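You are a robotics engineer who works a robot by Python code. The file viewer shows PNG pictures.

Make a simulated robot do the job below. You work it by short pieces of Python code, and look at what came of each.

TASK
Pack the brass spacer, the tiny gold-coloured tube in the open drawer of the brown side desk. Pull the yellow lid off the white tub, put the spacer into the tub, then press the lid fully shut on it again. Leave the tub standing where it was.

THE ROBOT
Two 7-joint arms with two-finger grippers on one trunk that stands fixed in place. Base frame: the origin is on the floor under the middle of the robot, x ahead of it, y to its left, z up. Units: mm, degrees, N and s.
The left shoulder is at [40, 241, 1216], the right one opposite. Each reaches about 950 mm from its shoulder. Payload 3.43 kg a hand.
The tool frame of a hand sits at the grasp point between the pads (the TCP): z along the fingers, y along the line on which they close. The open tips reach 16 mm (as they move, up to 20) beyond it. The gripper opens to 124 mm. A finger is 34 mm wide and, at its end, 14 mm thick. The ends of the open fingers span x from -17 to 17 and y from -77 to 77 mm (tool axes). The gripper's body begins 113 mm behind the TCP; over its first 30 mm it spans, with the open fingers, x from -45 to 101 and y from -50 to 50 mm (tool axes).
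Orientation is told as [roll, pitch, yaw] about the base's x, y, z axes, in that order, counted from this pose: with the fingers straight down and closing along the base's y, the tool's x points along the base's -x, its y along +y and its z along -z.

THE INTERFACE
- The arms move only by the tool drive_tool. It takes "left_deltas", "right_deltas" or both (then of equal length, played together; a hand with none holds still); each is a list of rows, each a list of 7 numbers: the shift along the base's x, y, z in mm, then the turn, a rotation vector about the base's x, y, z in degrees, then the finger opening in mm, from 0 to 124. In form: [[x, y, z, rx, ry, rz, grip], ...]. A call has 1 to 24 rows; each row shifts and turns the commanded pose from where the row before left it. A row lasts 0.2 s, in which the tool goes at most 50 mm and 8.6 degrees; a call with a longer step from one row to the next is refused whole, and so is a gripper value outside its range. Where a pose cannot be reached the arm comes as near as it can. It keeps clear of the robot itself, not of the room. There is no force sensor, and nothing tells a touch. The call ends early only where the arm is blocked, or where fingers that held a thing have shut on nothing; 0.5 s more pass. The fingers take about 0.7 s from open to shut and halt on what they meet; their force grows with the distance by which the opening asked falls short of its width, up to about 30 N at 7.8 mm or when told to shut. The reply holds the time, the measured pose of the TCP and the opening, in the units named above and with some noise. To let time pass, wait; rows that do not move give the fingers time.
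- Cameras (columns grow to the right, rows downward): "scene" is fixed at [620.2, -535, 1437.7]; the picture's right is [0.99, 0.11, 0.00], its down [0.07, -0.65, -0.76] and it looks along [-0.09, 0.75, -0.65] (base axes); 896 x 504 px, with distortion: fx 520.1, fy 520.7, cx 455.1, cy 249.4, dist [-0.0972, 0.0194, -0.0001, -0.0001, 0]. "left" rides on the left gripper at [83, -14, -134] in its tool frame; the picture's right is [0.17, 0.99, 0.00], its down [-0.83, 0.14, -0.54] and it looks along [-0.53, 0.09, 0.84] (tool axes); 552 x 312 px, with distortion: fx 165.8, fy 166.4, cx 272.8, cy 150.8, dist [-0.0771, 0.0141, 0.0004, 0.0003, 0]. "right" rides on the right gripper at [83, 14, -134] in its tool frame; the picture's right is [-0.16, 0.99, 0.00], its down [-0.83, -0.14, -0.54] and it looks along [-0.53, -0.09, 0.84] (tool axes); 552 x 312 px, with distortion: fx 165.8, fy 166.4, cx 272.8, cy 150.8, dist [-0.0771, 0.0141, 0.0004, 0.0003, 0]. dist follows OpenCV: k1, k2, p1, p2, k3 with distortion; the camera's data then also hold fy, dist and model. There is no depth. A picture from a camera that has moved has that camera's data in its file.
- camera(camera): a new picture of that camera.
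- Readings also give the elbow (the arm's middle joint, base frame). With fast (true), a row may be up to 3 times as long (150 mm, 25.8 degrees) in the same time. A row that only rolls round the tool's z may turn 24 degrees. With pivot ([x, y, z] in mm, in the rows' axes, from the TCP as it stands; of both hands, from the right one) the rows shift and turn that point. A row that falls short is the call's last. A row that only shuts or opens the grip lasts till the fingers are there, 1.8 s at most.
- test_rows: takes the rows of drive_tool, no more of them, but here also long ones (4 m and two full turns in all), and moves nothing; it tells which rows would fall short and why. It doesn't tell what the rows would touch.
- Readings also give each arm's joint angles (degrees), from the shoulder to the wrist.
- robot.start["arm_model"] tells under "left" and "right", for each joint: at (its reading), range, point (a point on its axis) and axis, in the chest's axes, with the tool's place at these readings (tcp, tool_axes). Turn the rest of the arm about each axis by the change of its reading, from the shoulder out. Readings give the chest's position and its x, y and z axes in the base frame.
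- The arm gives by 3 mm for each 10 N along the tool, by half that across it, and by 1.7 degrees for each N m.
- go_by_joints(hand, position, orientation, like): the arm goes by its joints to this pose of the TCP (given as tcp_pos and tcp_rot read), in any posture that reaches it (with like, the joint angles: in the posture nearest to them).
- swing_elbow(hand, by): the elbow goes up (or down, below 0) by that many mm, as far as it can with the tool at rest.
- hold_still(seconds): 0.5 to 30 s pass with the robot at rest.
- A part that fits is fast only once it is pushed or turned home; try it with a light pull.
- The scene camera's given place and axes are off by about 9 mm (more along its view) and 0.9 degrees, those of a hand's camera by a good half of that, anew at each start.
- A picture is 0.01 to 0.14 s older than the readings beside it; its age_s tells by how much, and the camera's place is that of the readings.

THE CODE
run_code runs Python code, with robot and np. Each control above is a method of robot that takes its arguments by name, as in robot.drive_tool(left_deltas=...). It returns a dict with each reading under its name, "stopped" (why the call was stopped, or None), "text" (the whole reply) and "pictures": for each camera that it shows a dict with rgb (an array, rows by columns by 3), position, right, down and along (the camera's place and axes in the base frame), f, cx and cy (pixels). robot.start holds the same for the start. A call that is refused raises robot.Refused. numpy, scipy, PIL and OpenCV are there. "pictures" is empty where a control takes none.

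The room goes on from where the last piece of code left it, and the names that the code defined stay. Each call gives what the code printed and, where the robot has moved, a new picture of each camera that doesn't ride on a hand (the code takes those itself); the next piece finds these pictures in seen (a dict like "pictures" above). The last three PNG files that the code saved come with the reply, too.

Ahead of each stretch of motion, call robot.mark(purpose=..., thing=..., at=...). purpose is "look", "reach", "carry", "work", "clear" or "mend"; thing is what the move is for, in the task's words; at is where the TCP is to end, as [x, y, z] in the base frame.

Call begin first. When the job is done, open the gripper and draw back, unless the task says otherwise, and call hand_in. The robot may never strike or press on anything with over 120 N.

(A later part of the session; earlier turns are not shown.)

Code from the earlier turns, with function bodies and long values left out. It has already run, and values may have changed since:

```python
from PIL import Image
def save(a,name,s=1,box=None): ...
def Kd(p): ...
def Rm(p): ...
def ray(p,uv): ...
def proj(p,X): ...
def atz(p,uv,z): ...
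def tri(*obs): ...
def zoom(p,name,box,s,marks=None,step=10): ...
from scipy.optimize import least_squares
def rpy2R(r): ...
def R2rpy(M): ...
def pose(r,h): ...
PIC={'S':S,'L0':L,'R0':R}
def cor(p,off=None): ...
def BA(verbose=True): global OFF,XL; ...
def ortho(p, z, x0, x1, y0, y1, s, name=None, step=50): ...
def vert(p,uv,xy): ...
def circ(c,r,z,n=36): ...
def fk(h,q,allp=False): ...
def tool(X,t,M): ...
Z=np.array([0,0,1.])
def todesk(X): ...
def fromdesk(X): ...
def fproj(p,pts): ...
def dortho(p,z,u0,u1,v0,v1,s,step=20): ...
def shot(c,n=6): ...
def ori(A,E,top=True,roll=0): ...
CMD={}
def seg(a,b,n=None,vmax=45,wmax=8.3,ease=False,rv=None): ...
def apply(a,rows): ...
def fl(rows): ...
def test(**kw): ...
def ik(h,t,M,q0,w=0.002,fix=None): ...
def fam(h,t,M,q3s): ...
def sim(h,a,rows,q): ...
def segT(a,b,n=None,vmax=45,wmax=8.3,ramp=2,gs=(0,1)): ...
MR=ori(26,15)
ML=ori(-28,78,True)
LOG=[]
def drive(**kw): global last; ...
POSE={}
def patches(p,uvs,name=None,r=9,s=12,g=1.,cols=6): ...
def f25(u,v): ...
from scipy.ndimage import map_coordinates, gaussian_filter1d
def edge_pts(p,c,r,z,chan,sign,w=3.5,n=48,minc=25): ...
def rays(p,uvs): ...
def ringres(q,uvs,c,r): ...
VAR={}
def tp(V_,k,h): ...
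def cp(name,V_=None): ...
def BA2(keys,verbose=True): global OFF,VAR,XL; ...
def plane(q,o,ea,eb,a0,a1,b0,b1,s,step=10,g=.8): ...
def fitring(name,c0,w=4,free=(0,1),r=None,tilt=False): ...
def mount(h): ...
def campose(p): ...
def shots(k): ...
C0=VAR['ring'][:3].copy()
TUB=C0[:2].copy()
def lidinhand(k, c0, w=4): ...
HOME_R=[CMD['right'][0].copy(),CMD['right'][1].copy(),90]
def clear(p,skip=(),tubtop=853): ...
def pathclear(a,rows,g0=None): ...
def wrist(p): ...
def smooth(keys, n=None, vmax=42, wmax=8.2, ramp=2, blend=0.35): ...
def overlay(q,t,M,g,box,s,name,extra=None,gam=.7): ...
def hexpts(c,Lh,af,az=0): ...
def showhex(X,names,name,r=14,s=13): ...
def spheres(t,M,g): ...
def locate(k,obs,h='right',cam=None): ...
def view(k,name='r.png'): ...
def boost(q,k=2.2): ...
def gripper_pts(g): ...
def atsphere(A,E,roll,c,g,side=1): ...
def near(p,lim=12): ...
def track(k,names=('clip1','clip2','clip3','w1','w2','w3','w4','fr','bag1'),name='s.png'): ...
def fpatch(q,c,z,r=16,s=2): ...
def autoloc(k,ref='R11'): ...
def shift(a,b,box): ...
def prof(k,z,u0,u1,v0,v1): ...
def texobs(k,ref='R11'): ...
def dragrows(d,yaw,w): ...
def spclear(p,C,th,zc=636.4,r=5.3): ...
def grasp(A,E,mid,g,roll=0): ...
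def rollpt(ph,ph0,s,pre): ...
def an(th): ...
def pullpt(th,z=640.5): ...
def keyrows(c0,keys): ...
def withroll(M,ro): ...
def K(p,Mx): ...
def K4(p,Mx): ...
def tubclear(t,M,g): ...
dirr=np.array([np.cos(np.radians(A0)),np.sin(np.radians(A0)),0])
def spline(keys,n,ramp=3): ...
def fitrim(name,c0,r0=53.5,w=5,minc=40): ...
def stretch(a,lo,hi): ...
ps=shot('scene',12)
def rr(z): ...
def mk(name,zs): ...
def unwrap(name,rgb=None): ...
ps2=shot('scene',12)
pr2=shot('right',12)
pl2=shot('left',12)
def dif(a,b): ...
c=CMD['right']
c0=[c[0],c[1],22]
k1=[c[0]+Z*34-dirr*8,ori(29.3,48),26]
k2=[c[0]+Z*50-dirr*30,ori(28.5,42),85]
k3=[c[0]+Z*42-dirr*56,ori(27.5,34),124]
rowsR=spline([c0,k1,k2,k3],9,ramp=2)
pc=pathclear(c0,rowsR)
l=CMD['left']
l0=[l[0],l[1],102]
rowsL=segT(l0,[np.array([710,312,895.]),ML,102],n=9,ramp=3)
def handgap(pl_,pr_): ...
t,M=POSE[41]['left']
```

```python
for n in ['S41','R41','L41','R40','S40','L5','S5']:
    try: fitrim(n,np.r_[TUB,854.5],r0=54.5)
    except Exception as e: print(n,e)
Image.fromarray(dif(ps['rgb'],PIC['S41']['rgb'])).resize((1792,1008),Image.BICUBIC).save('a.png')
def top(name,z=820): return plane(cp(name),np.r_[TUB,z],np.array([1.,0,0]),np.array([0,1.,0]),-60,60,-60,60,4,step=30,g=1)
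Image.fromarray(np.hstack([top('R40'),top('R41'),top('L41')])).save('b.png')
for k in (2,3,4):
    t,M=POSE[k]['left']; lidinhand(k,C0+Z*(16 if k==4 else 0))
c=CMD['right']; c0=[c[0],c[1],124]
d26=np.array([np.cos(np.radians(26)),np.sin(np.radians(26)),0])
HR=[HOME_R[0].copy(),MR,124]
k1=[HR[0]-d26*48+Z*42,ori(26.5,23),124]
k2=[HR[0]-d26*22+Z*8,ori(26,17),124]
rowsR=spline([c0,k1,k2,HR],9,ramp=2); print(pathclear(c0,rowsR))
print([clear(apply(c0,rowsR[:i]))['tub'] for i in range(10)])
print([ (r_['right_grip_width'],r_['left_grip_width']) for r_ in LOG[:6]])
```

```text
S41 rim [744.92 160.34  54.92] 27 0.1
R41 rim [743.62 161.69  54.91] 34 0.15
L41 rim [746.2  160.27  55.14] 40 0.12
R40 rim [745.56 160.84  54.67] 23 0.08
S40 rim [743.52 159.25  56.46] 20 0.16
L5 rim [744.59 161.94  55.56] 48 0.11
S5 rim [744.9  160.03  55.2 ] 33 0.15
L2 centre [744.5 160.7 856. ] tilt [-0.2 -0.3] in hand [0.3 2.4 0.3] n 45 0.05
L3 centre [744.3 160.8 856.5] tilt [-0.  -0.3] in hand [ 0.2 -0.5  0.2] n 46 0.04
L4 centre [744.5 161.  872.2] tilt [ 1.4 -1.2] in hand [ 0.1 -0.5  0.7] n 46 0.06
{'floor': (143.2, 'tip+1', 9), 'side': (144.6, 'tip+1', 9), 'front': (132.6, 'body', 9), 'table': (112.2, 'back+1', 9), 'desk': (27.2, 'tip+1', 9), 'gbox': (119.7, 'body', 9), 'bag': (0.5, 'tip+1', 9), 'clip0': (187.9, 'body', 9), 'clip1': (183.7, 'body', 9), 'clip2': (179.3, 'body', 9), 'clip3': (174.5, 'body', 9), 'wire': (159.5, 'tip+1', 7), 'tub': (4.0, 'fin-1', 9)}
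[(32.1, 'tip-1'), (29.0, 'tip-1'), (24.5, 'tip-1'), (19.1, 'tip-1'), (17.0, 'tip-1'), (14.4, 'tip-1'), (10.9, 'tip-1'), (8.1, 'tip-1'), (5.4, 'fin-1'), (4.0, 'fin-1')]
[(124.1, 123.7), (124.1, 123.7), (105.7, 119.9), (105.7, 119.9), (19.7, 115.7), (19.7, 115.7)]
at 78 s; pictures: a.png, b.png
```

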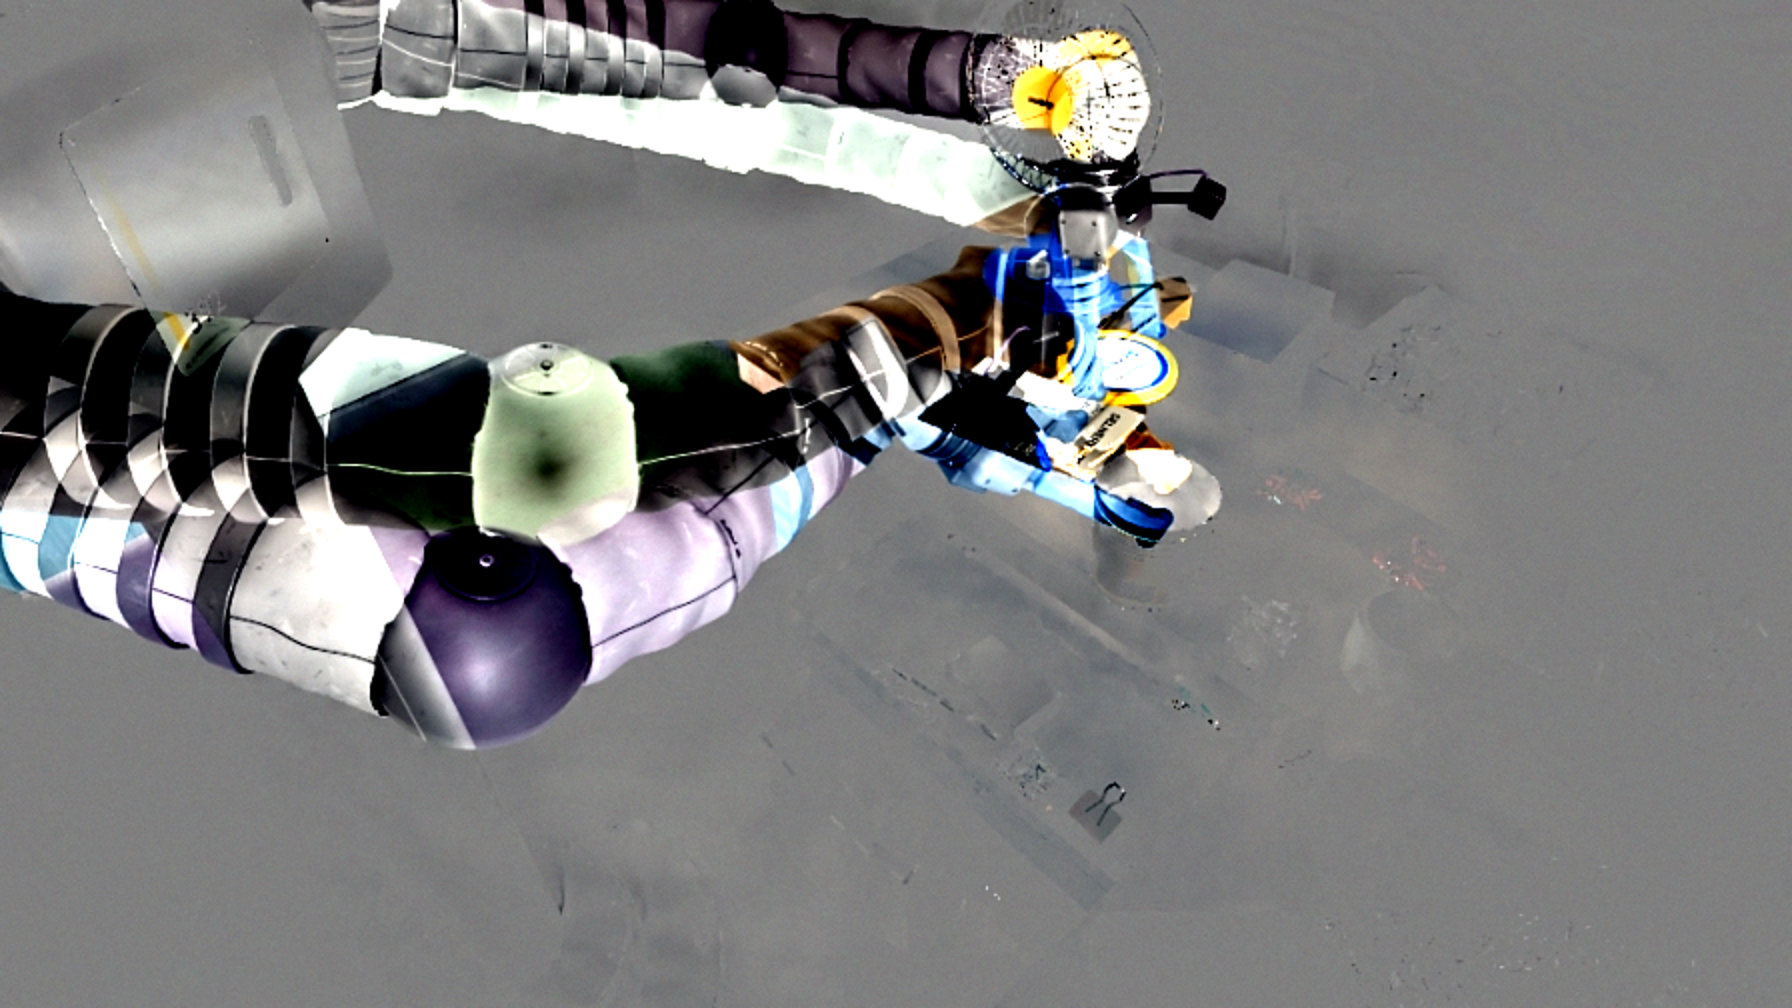

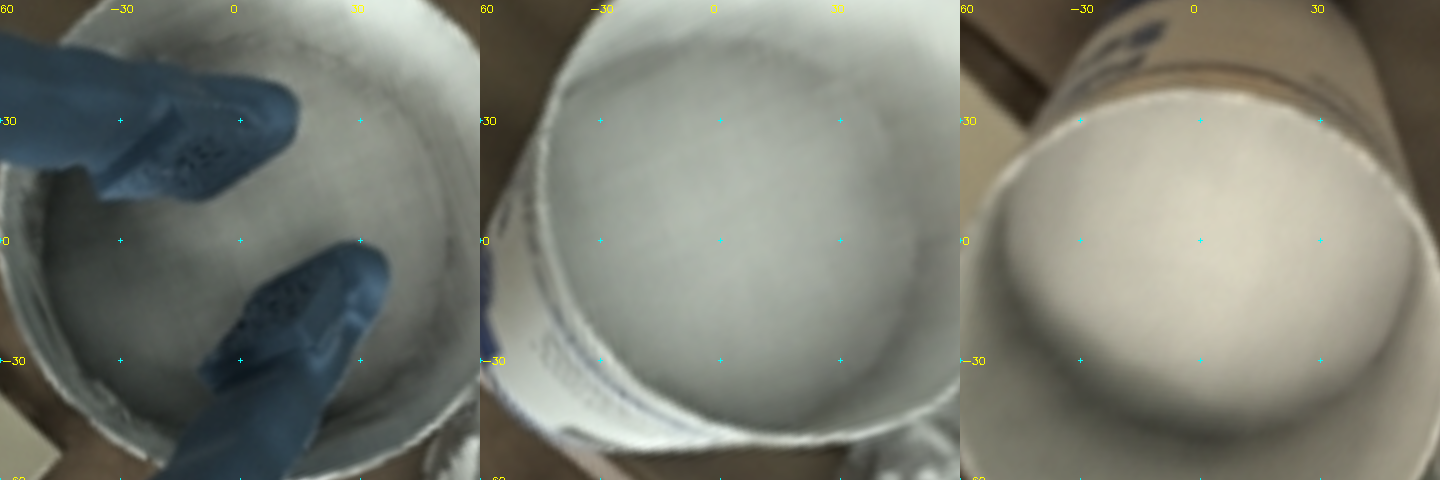

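```python
HR=[HOME_R[0]+Z*4,MR,124]
k1=[HR[0]-d26*48+Z*40,ori(26.5,23),124]
k2=[HR[0]-d26*22+Z*8,ori(26,17),124]
rowsR=spline([c0,k1,k2,HR],9,ramp=2)+[[0]*6+[g] for g in (124,116,108,100,90)]
l=CMD['left']; l0=[l[0],l[1],102]
HOV=[np.array([742.5,158.0,882.0]),ML,102]
kl=[np.array([735,192,895.]),ML,102]
rowsL=[[0]*6+[102]]*2+spline([l0,[np.array([723,250,898.]),ML,102],kl,HOV],12,ramp=3)
print(np.round(rowsL,1)[:,:3])
gaps=[handgap(apply(l0,rowsL[:i]),apply(c0,rowsR[:i])) for i in range(15)]; print(gaps)
r=test(left=rowsL,right=rowsR)
if 'every row' in r['text'] and min(gaps)>20:
    robot.mark(purpose='carry',thing='yellow lid',at=[float(x) for x in HOV[0]])
    drive(left=rowsL,right=rowsR); print(last['chest position'])
    shots(42)
    t,M=POSE[42]['left']; lc=lidinhand(42,t+M@np.array([-3.2,-.6,14.9]))
    fitring('S42',lc[:3]); fitring('R42',lc[:3])
    Image.fromarray(PIC['R42']['rgb']).resize((1656,936),Image.BICUBIC).save('r.png')
    zoom(PIC['S42'],'s.png',(510,180,650,320),7)
```

```text
[[  0.    0.    0. ]
 [  0.    0.    0. ]
 [  0.9  -4.3   0.2]
 [  1.8  -8.6   0.4]
 [  2.7 -13.    0.6]
 [  3.6 -17.4   0.8]
 [  3.6 -17.5   0.8]
 [  3.6 -17.6   0.6]
 [  3.6 -17.5  -0.2]
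 [  3.6 -17.2  -1.9]
 [  3.6 -16.7  -4.4]
 [  2.7 -12.2  -4.7]
 [  1.8  -8.   -3.5]
 [  0.9  -4.   -1.8]]
[38.1, 37.2, 37.2, 38.0, 39.7, 43.4, 50.3, 54.5, 54.2, 49.3, 37.9, 29.8, 26.1, 24.7, 24.4]
every row is in reach
stopped None t 81.2
left [743.1 160.4 880.7] err [ 0.6  2.4 -1.3] [-0.01 -0.22  0.02] grip 115.7 [73.7, 15.9, -68.6, 47.0, -141.4, 94.5, -28.4]
right [739.3 156.6 798.9] err [-2.8 -1.   1.4] [0.17 0.19 0.27] grip 105.5 [53.8, -4.5, -89.4, 45.0, -30.7, -32.7, -62.4]
[-0.3, 0.2, 1215.4]
left cam-derived [742.7 160.4 882. ] minus cmd [ 0.2  2.4 -0. ] [-0.   -0.22  0.08]
right cam-derived [740.1 157.7 798.7] minus cmd [-2.   0.2  1.2] [ 0.24 -0.    0.28]
L42 centre [743.  161.  866.8] tilt [-0.2 -0.2] in hand [-3.2 -0.6 14.9] n 48 0.05
S42 ring [742.84 160.64 866.76] n 38 res 0.1
R42 ring [742.54 160.25 866.76] n 31 res 0.11
at 81 s; pictures: scene, r.png, s.png
```

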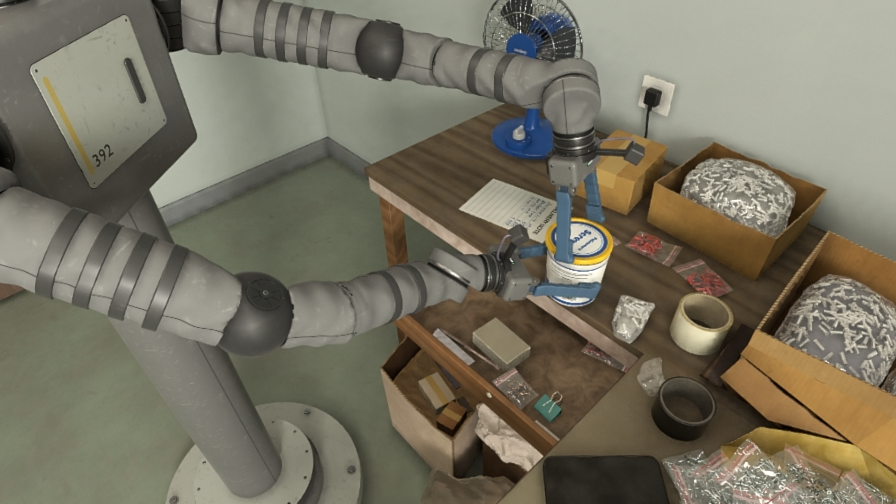

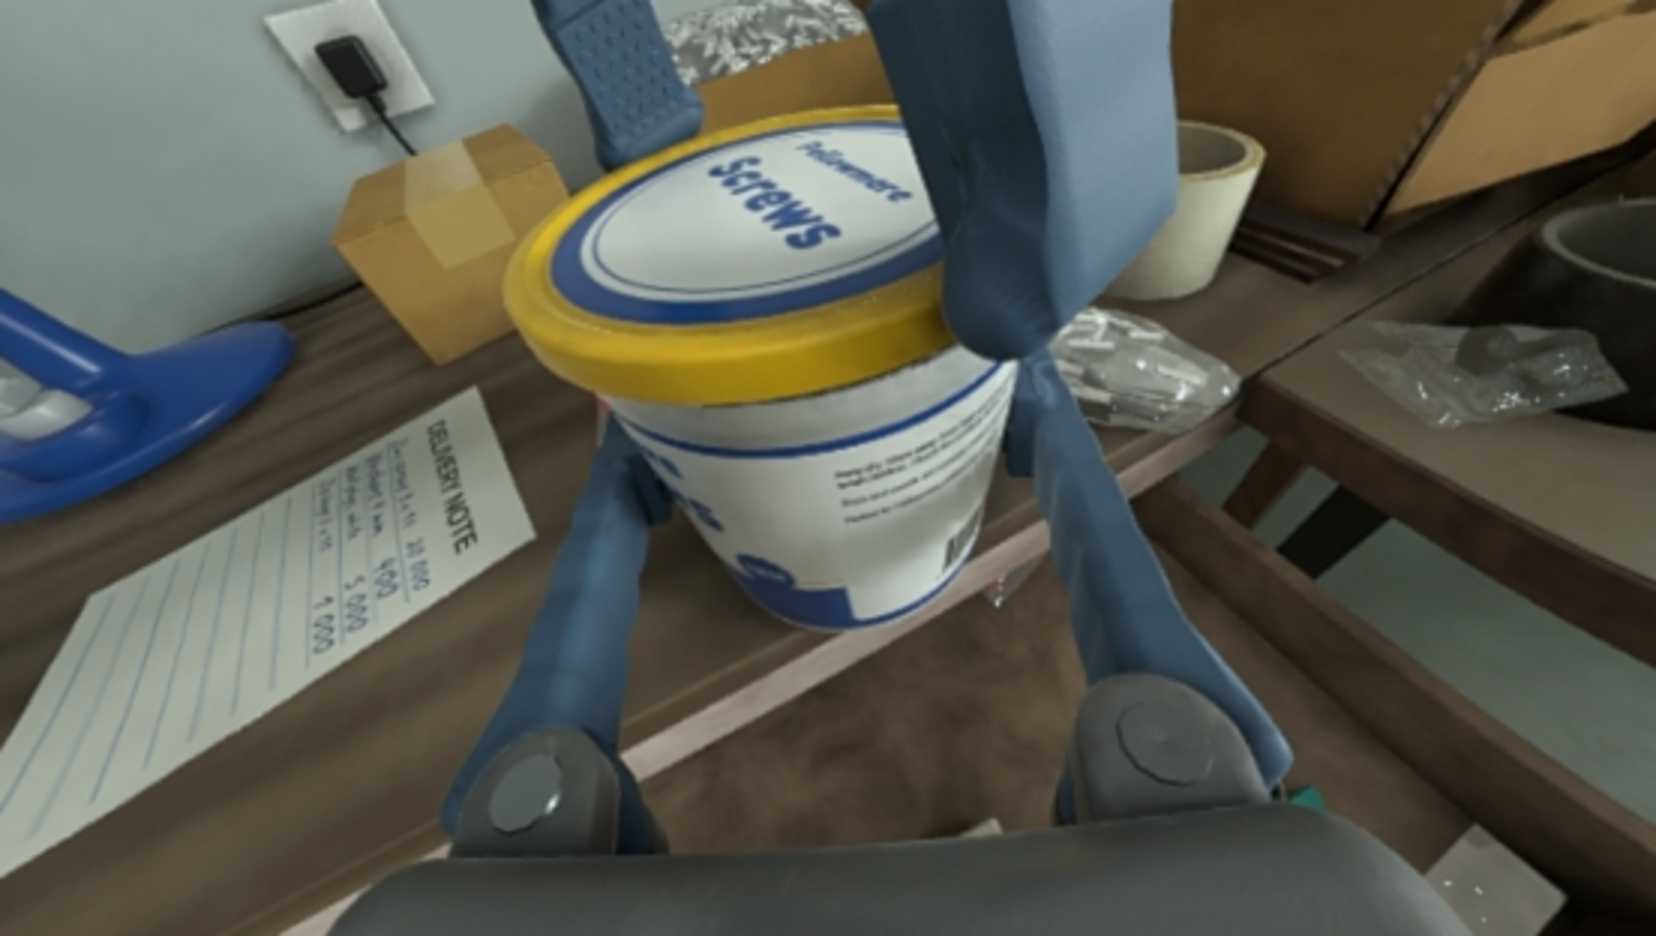

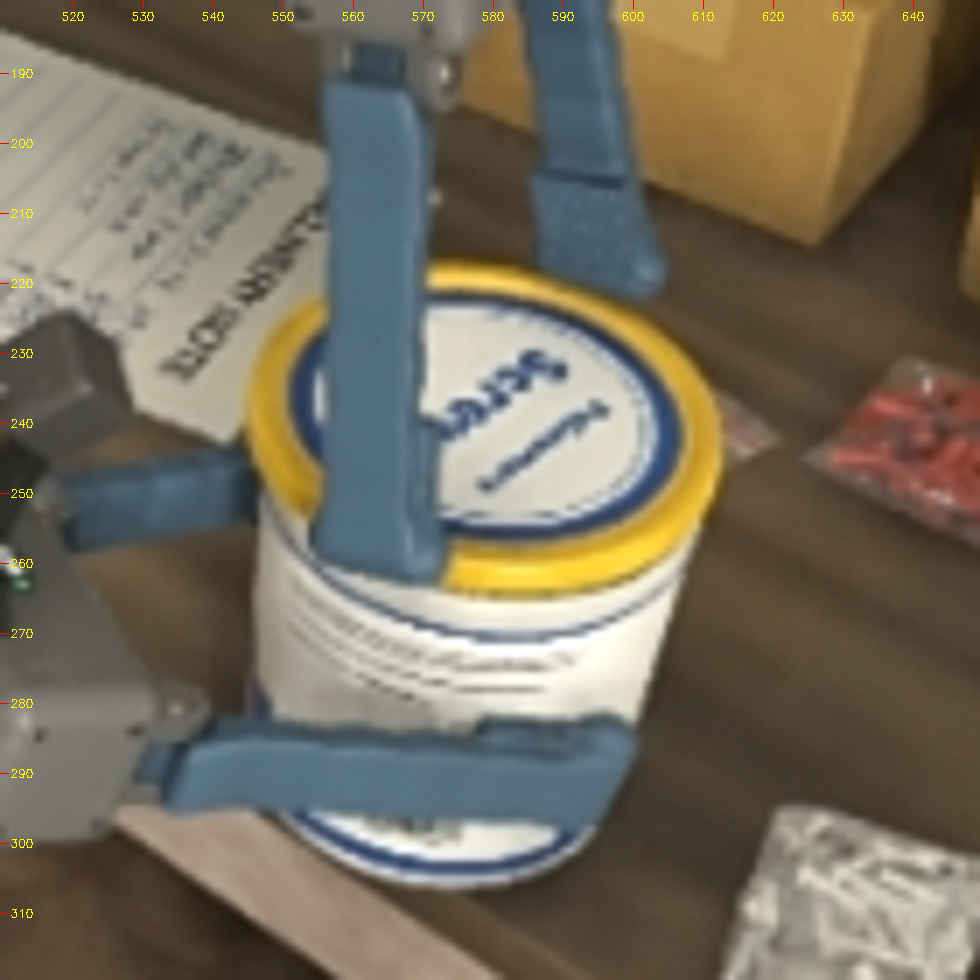

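```python
def imshift(a,b,box):
    x0,y0,x1,y1=box; Y,X=np.mgrid[y0:y1,x0:x1]; A=a[...,0].astype(float); B=b[...,0].astype(float)
    from scipy.ndimage import gaussian_filter
    A=A/gaussian_filter(A,3); B=B/gaussian_filter(B,3)
    return least_squares(lambda s:(map_coordinates(B,[Y+s[1],X+s[0]],order=3)-A[Y,X]).ravel(),[0.,0.],diff_step=None,x_scale=1,jac='3-point').x.round(2)
for n in ('S0','S3','S38'):
    print(n,'text',imshift(PIC[n]['rgb'],PIC['S42']['rgb'],(555,272,595,280)),'base',imshift(PIC[n]['rgb'],PIC['S42']['rgb'],(560,300,590,307)),'side',imshift(PIC[n]['rgb'],PIC['S42']['rgb'],(598,268,608,279)))
def stripe(name,z=839.5,r=53.3):
    q=cp(name); p=PIC[name]; img=p['rgb'].astype(float)@np.array([1,0,-.5]); out=[]
    az=np.arctan2(q['position'][1]-TUB[1],q['position'][0]-TUB[0])
    for a in az+np.radians(np.linspace(-55,55,45)):
        zs=np.linspace(z-5,z+5,81); X=np.stack([np.full(81,TUB[0]+r*np.cos(a)),np.full(81,TUB[1]+r*np.sin(a)),zs],1); u,v=fproj(q,X)
        f=gaussian_filter1d(map_coordinates(img,[v,u],order=3),8); i=np.argmin(f)
        if 15<i<65 and min(f[0],f[-1])-f[i]>18: out.append((u[i],v[i]))
    e=np.array(out); s=least_squares(lambda x:ringres(q,e,np.array([x[0],x[1],z]),r),TUB,loss='cauchy',f_scale=.3)
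    print(name,'stripe',s.x.round(2),len(e),np.median(np.abs(s.fun)).round(2)); return s.x
for n in ('S0','S38','S42','R1','R2','R3','R4','R42'):
    try: stripe(n)
    except Exception as e: print(n,'fail',e)
for n in ('S0','S2','S3','R2','R3'): fitring(n,C0)
Image.fromarray(PIC['R3']['rgb']).resize((1656,936),Image.BICUBIC).save('r.png')
```

```text
S0 text [ 0.12 -0.02] base [0.29 0.08] side [0.26 0.39]
S3 text [-0.59 -0.04] base [0.24 0.18] side [0.08 0.49]
S38 text [-0.48 -0.07] base [0.14 0.24] side [0.09 0.44]
S0 stripe [744.57 161.4 ] 39 0.08
S38 stripe [745.12 162.51] 40 0.07
S42 stripe [745.4  161.98] 36 0.09
R1 stripe [746.99 161.77] 45 0.14
R2 stripe [745.57 161.51] 28 0.19
R3 stripe [745.6  161.87] 29 0.25
R4 stripe [745.66 161.95] 35 0.3
R42 stripe [746.21 160.75] 29 0.14
S0 ring [744.33 160.95 855.86] n 48 res 0.06
S2 ring [744.3  160.93 855.86] n 38 res 0.08
S3 ring [744.63 161.4  855.86] n 39 res 0.09
R2 ring [744.57 160.86 855.86] n 35 res 0.08
R3 ring [744.84 162.26 855.86] n 34 res 0.41
at 81 s; pictures: r.png
```

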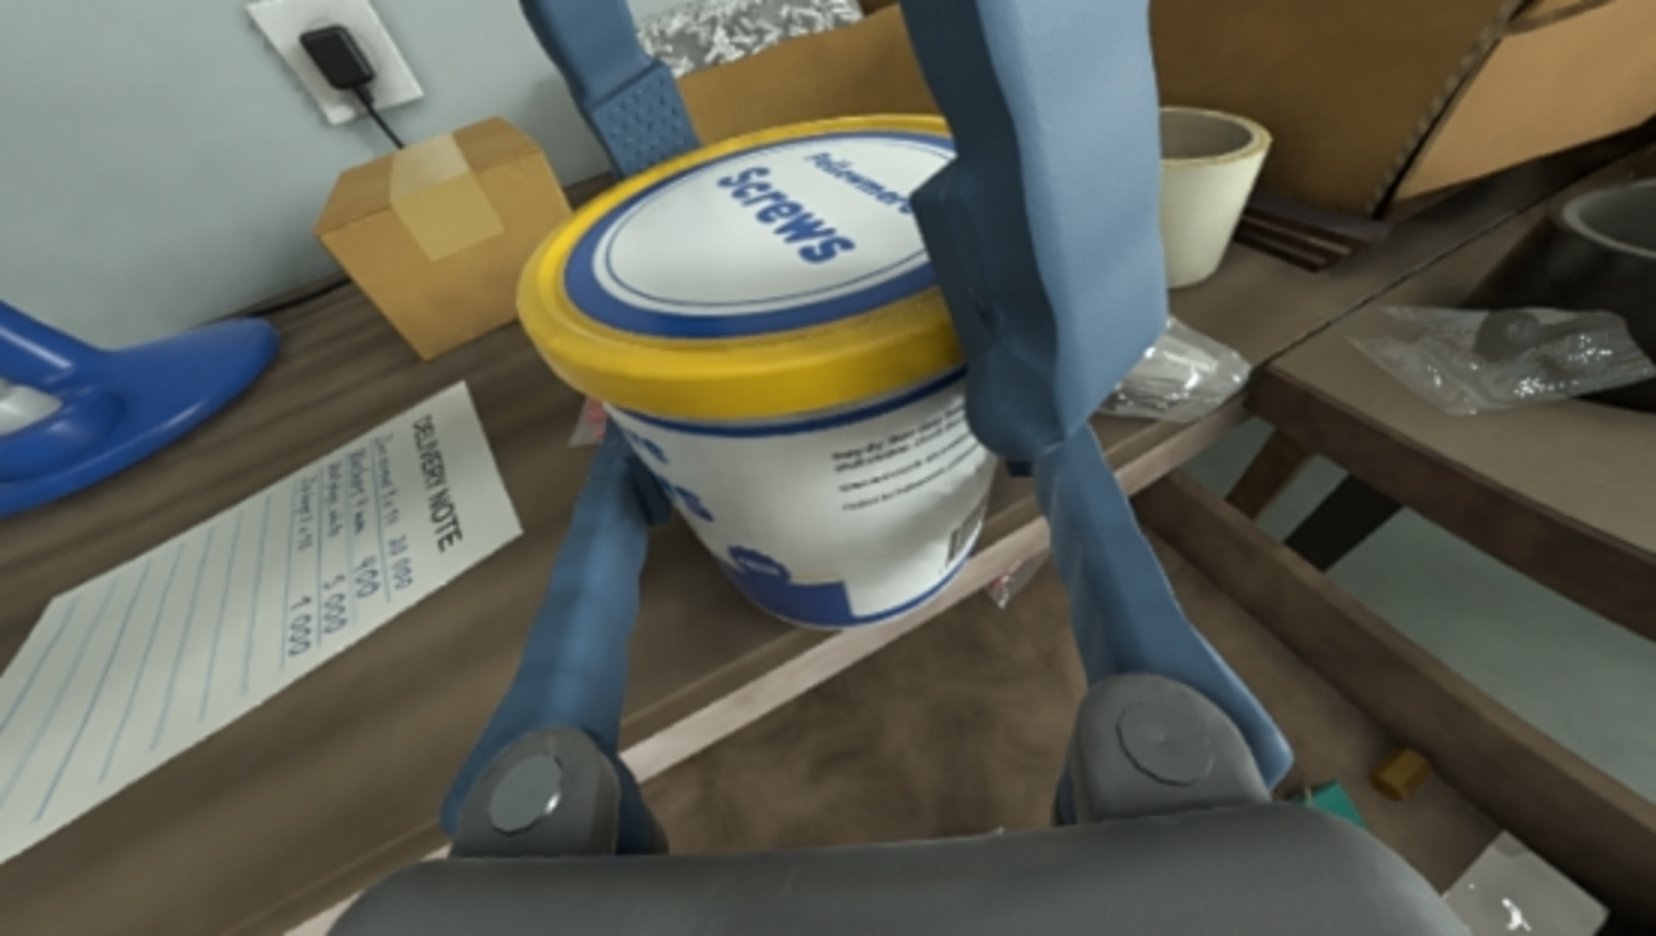

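```python
l=CMD['left']
rows=[[1.0,0,-2.5,0,0,0,102],[0.6,0,-3,0,0,0,102]]
robot.mark(purpose='carry',thing='yellow lid',at=[744.1,158.0,871.0])
drive(left=rows); print(last['chest position'])
def lidstate(k):
    shots(k)
    t,M=POSE[k]['left']; lc=lidinhand(k,t+M@LIH); LIH[:]=M.T@(lc[:3]-t)
    a=fitring('S%d'%k,lc[:3]); b=fitring('R%d'%k,lc[:3]); b3=fitring('R%d'%k,lc[:3],free=(0,1,2)); sa=stripe('S%d'%k); sb=stripe('R%d'%k)
    print('off centre: scene',(a[:2]-sa-[-.3,-.5]).round(1),'right',(b[:2]-sb-[-1,-.65]).round(1),'above home',round(lc[2]-C0[2],1),round(b3[2]-C0[2],1))
    zoom(PIC['R%d'%k],'r.png',(150,10,410,220),5)
LIH=np.array([-3.2,-.6,14.9])
fitring('R2',C0,free=(0,1,2))
lidstate(43)
```

```text
stopped None t 82.0
left [744.2 158.5 874.9] err [ 0.1  0.5 -1.6] [-0.01 -0.22  0.02] grip 115.7 [73.5, 15.3, -68.5, 45.6, -141.2, 93.8, -28.8]
right [739.3 156.6 798.9] err [-2.8 -1.   1.4] [0.17 0.19 0.27] grip 105.5 [53.8, -4.5, -89.4, 45.0, -30.7, -32.7, -62.4]
[-0.3, 0.2, 1215.4]
R2 ring [744.53 160.79 855.89] n 35 res 0.08
left cam-derived [744.5 160.7 876.8] minus cmd [0.4 2.7 0.3] [ 0.   -0.32  0.11]
right cam-derived [740.1 157.7 798.7] minus cmd [-2.   0.2  1.2] [ 0.24 -0.01  0.28]
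L43 centre [744.8 161.3 861.7] tilt [-0.4 -0.1] in hand [-3.2 -0.6 14.7] n 46 0.05
S43 ring [744.78 160.36 861.73] n 37 res 0.05
R43 ring [744.76 160.   861.73] n 34 res 0.1
R43 ring [744.9  160.24 861.59] n 34 res 0.09
S43 stripe [745.21 161.85] 32 0.07
R43 stripe [746.19 160.8 ] 28 0.14
off centre: scene [-0.1 -1. ] right [-0.4 -0.1] above home 5.9 5.7
at 82 s; pictures: scene, r.png
```

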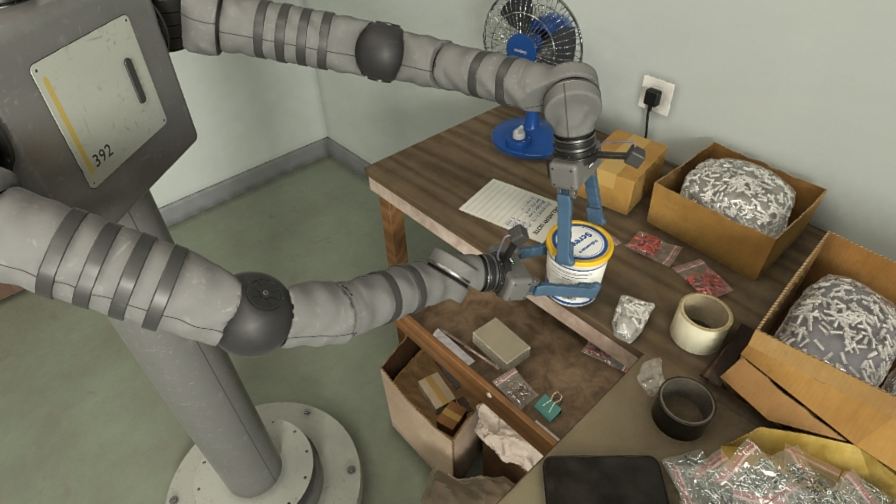

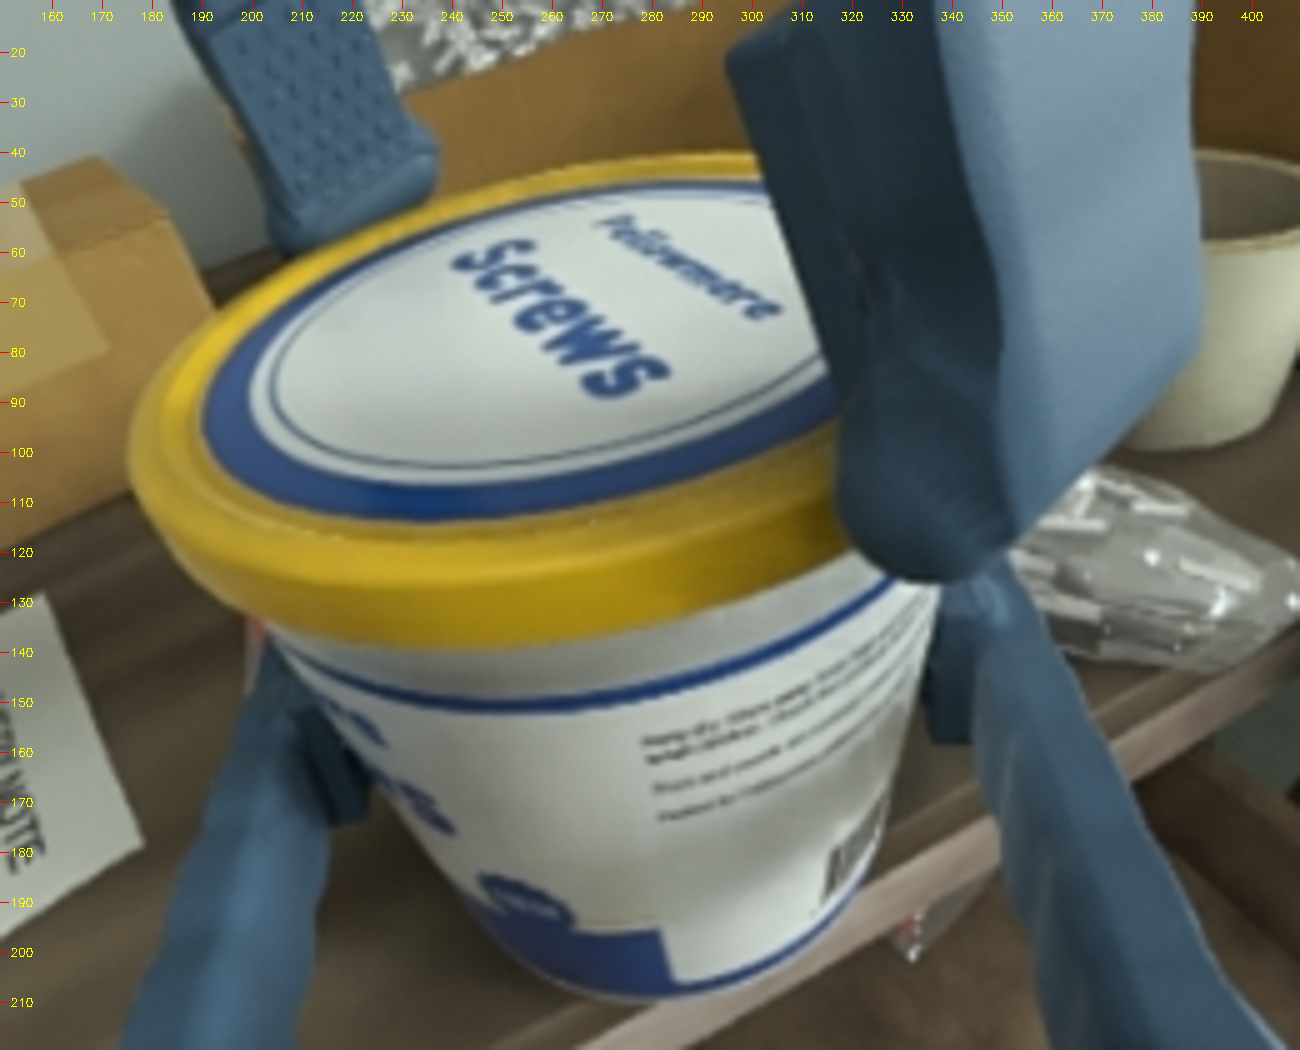

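```python
rows=[[0.2,0.3,-2.5,0,0,0,102],[0,0,-3.5,0,0,0,102],[0,0,-3.5,0,0,0,102],[0,0,-3.5,0,0,0,102],[0,0,-2,0,0,0,102]]
robot.mark(purpose='work',thing='yellow lid',at=[744.3,158.3,861.5])
drive(left=rows); print(last['chest position'])
def lidstate(k):
    shots(k)
    # find the ring height first with the right camera
    best=max(np.arange(853,868,1.),key=lambda z:len(edge_pts(PIC['R%d'%k],np.r_[TUB,z],VAR['ring'][3],z,[1,0,-.5],1,2,minc=30)))
    b3=fitring('R%d'%k,np.r_[TUB,best],free=(0,1,2)); b3=fitring('R%d'%k,b3,free=(0,1,2))
    lc=lidinhand(k,b3); a=fitring('S%d'%k,b3); sa=stripe('S%d'%k); sb=stripe('R%d'%k)
    print('off centre: scene',(a[:2]-sa-[-.3,-.5]).round(1),'right',(b3[:2]-sb-[-1,-.65]).round(1),'above home',round(lc[2]-C0[2],1),round(b3[2]-C0[2],1))
    zoom(PIC['R%d'%k],'r.png',(150,10,410,220),5)
lidstate(44)
zoom(PIC['R2'],'r2.png',(150,10,410,220),5)
```

```text
stopped None t 83.5
left [745.  160.1 870.3] err [0.7 1.8 8.8] [-0.05 -0.09  0.2 ] grip 115.7 [73.1, 14.8, -68.5, 44.7, -141.0, 93.0, -28.9]
right [739.4 156.5 798.8] err [-2.7 -1.1  1.3] [0.12 0.28 0.17] grip 105.5 [53.8, -4.7, -89.5, 44.6, -30.9, -32.4, -62.2]
[-1.2, 1.1, 1215.1]
left cam-derived [744.9 160.7 871.6] minus cmd [ 0.6  2.4 10.1] [-0.07 -0.27  0.05]
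right cam-derived [740.2 157.7 798.7] minus cmd [-1.9  0.1  1.2] [0.25 0.02 0.31]
R44 ring [745.   159.86 856.14] n 33 res 0.06
R44 ring [745.08 159.97 856.08] n 33 res 0.08
L44 centre [745.2 161.2 856.4] tilt [-0.2 -0.2] in hand [-3.2 -0.6 14.8] n 47 0.07
S44 ring [745.04 160.51 856.08] n 38 res 0.06
S44 stripe [745.43 161.24] 26 0.08
R44 stripe [746.1  160.95] 26 0.15
off centre: scene [-0.1 -0.2] right [-0.  -0.3] above home 0.6 0.2
at 83 s; pictures: scene, r.png, r2.png
```

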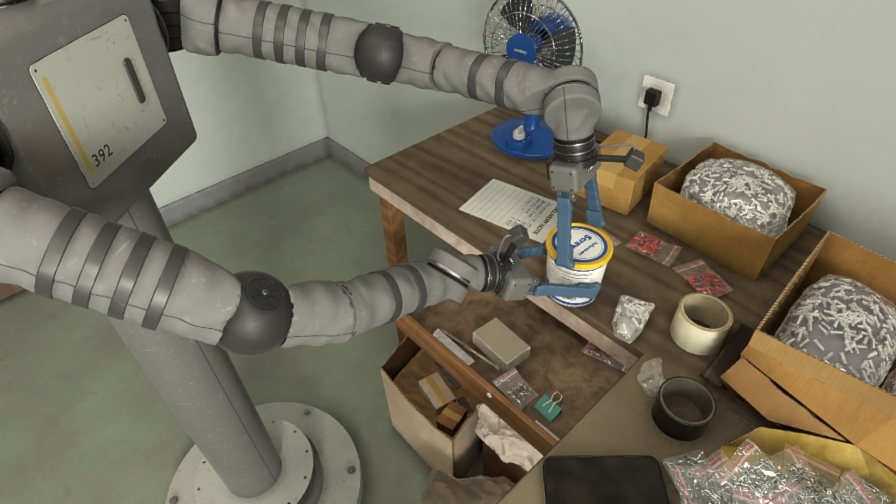

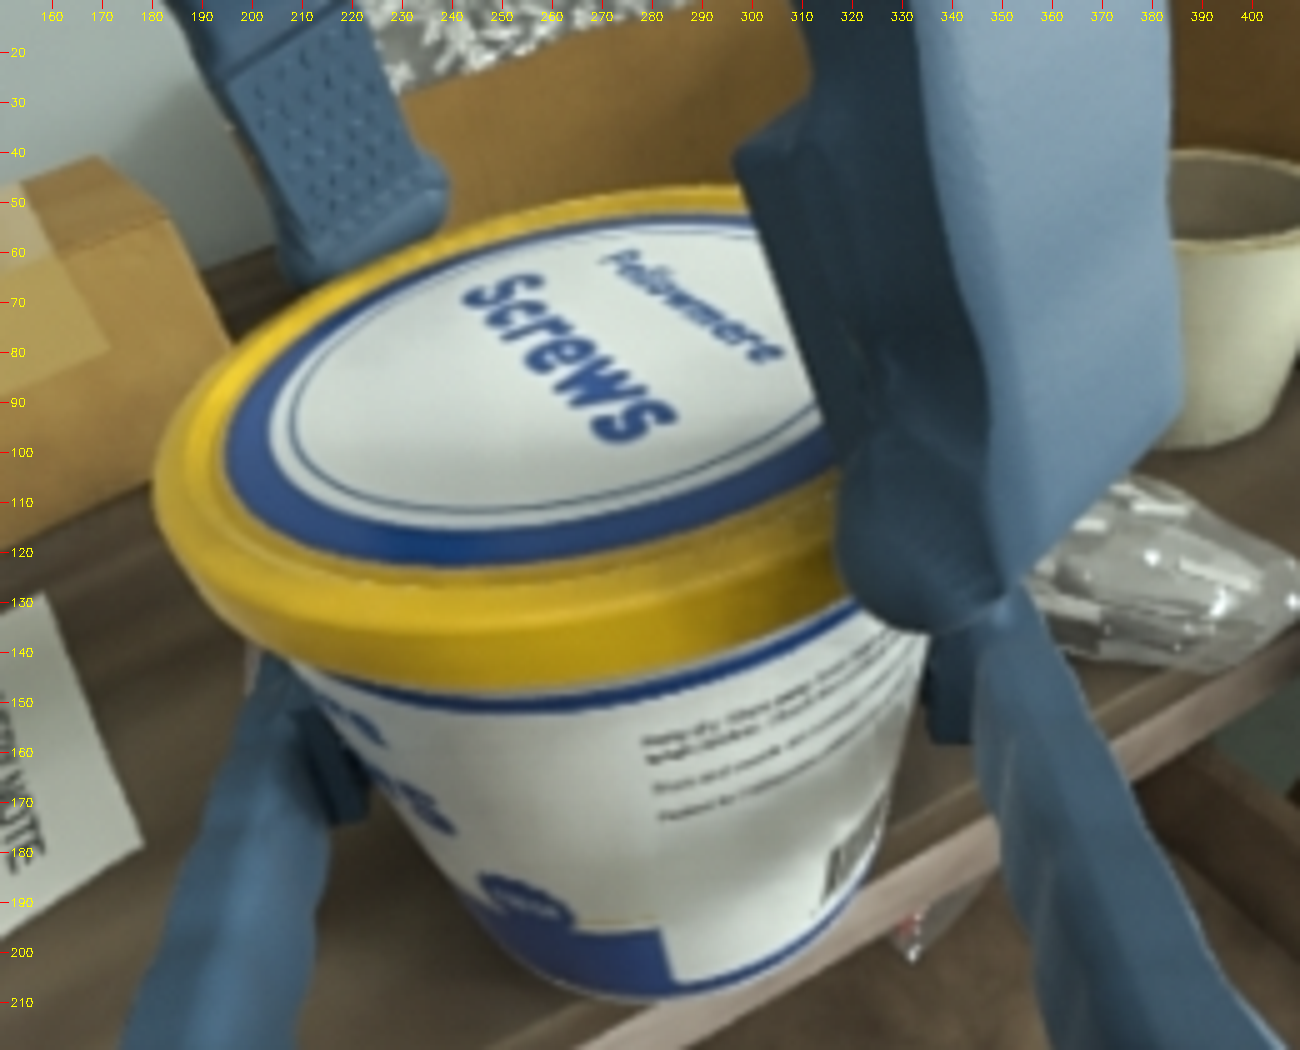

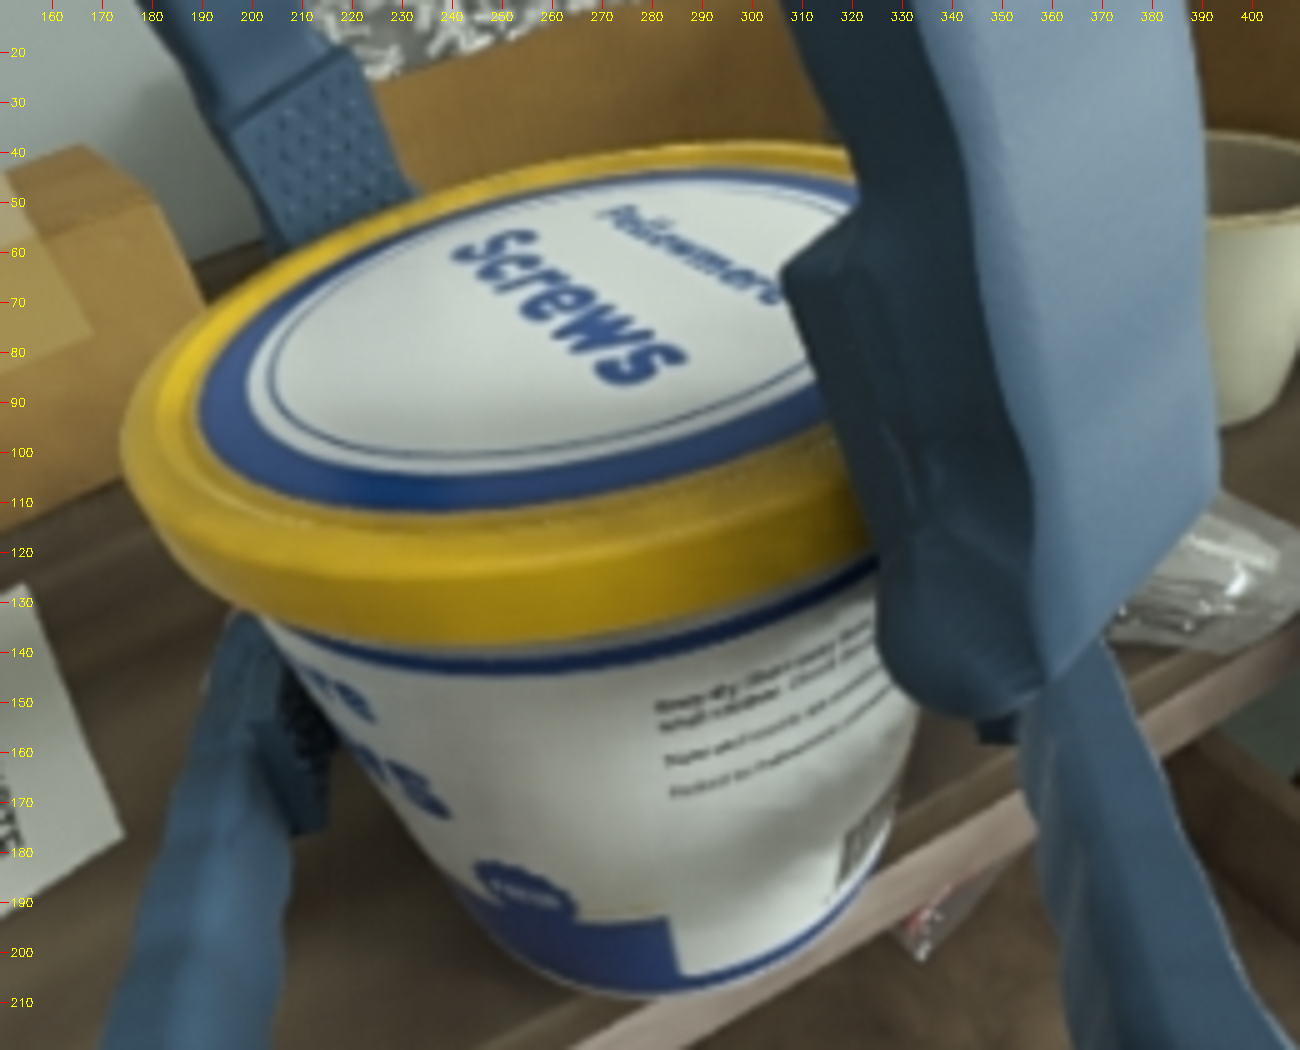

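```python
S_press=shot('scene',8)
rows=[[0,0,4,0,0,0,102],[0,0,5.2,0,0,0,102],[0,0,2.4,0,0,0,102]]
robot.mark(purpose='work',thing='yellow lid',at=[744.3,158.3,873.1])
drive(left=rows); print(last['chest position'])
lidstate(45)
S_pull=shot('scene',8)
for nm,im in (('42',PIC['S42']['rgb']),('press',S_press['rgb']),('pull',S_pull['rgb'])):
    print(nm,'chest',imshift(PIC['S43']['rgb'],im,(30,15,170,190)),'upper arm',imshift(PIC['S43']['rgb'],im,(200,5,300,50)))
print('lid in R',imshift(PIC['R44']['rgb'],PIC['R45']['rgb'],(200,60,295,125)),'tub in R',imshift(PIC['R44']['rgb'],PIC['R45']['rgb'],(270,155,315,180)))
```

```text
stopped None t 84.3
left [745.3 160.1 870.4] err [ 1.   1.8 -2.7] [0.  0.  0.2] grip 115.7 [73.2, 15.0, -68.7, 44.9, -140.9, 93.1, -28.9]
right [739.6 156.5 798.9] err [-2.5 -1.1  1.4] [0.19 0.2  0.27] grip 105.5 [53.9, -4.6, -89.4, 44.9, -30.6, -32.6, -62.4]
[-0.4, 0.4, 1214.8]
left cam-derived [745.2 160.8 871.7] minus cmd [ 0.9  2.5 -1.4] [-0.05 -0.18  0.03]
right cam-derived [740.5 157.7 798.8] minus cmd [-1.6  0.2  1.3] [0.25 0.06 0.28]
R45 ring [745.35 160.02 856.29] n 33 res 0.09
R45 ring [745.47 160.14 856.22] n 33 res 0.11
L45 centre [745.5 161.3 856.4] tilt [ 0.  -0.2] in hand [-3.2 -0.6 15. ] n 45 0.05
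S45 ring [745.04 160.4  856.22] n 38 res 0.07
S45 stripe [745.46 161.29] 26 0.07
R45 stripe [746.58 161.04] 25 0.14
off centre: scene [-0.1 -0.4] right [-0.1 -0.2] above home 0.5 0.4
42 chest [-0.01 -0.01] upper arm [ 0.46 -0.67]
press chest [-0.61 -0.03] upper arm [-0.78  0.78]
pull chest [-0.03 -0.01] upper arm [-0.13  0.74]
lid in R [-0.03 -0.06] tub in R [-0.  0.]
at 84 s; pictures: scene, r.png
```

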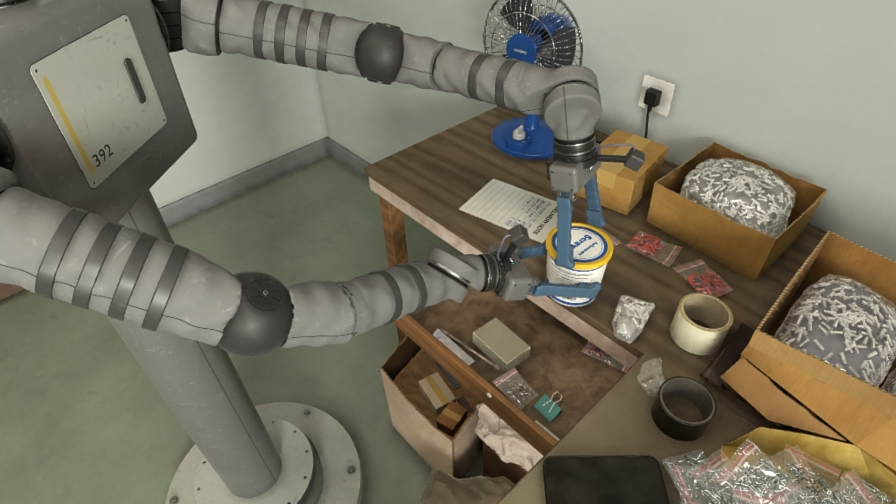

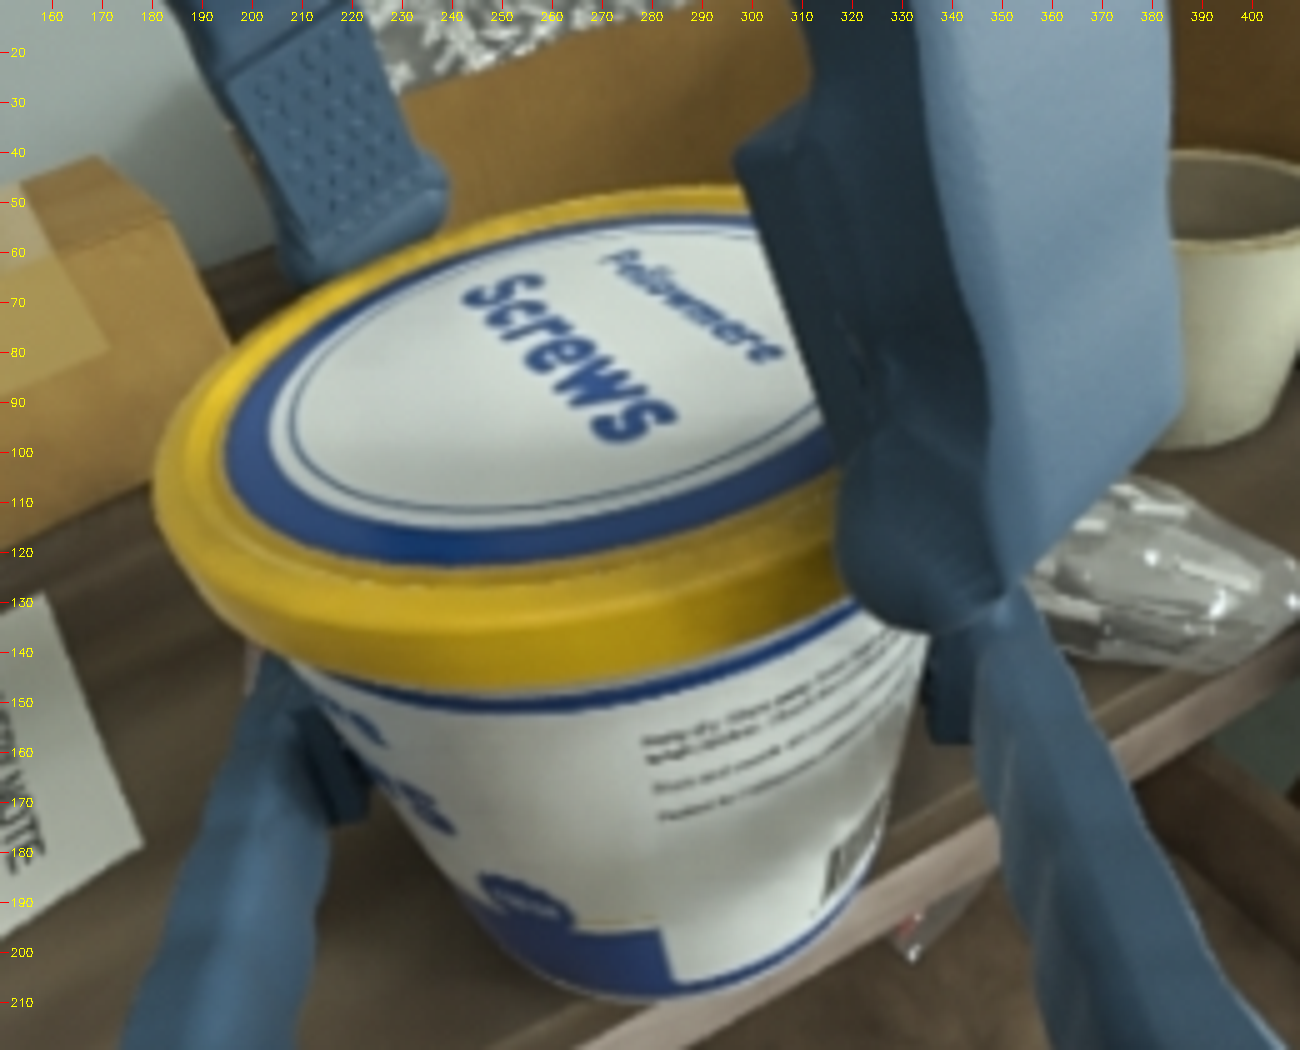

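```python
robot.mark(purpose='work',thing='yellow lid',at=[744.3,158.3,874.4])
drive(left=[[0,0,1.3,0,0,0,102]]); print(last['chest position'])
lidstate(46)
S_pull=shot('scene',8)
print('chest',imshift(PIC['S43']['rgb'],S_pull['rgb'],(30,15,170,190)),'upper arm',imshift(PIC['S43']['rgb'],S_pull['rgb'],(200,5,300,50)))
print('lid in R',imshift(PIC['R44']['rgb'],PIC['R46']['rgb'],(200,60,295,125)),'tub in R',imshift(PIC['R44']['rgb'],PIC['R46']['rgb'],(270,155,315,180)),'paper in R',imshift(PIC['R44']['rgb'],PIC['R46']['rgb'],(90,135,170,220)),'finger',imshift(PIC['R44']['rgb'],PIC['R46']['rgb'],(200,20,228,55)))
```

```text
stopped None t 84.8
left [745.7 159.2 870.3] err [ 1.4  0.9 -4.1] [ 0.09 -0.05  0.22] grip 115.7 [73.3, 15.0, -68.7, 45.0, -140.9, 93.2, -28.8]
right [741.1 156.9 798.7] err [-1.  -0.7  1.2] [0.3  0.03 0.26] grip 105.5 [53.9, -4.5, -89.4, 45.0, -30.5, -32.7, -62.4]
[-0.4, 0.4, 1214.8]
left cam-derived [745.1 161.  871.2] minus cmd [ 0.8  2.7 -3.2] [ 0.01 -0.22  0.08]
right cam-derived [740.8 157.9 799.1] minus cmd [-1.3  0.3  1.6] [0.19 0.11 0.33]
R46 ring [745.95 160.58 856.36] n 33 res 0.08
R46 ring [746.07 160.66 856.32] n 33 res 0.09
L46 centre [745.4 161.6 855.9] tilt [-0.3 -0.3] in hand [-3.2 -0.6 14.9] n 47 0.05
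S46 ring [745.5  161.19 856.32] n 37 res 0.05
S46 stripe [746.54 162.42] 22 0.09
R46 stripe [747.7  160.83] 13 0.04
off centre: scene [-0.7 -0.7] right [-0.6  0.5] above home 0.1 0.5
chest [ 0.13 -0.01] upper arm [-0.08  0.62]
lid in R [-0.03 -0.08] tub in R [ 0. -0.] paper in R [0.41 0.64] finger [-0.   -0.03]
at 85 s; pictures: scene, r.png
```

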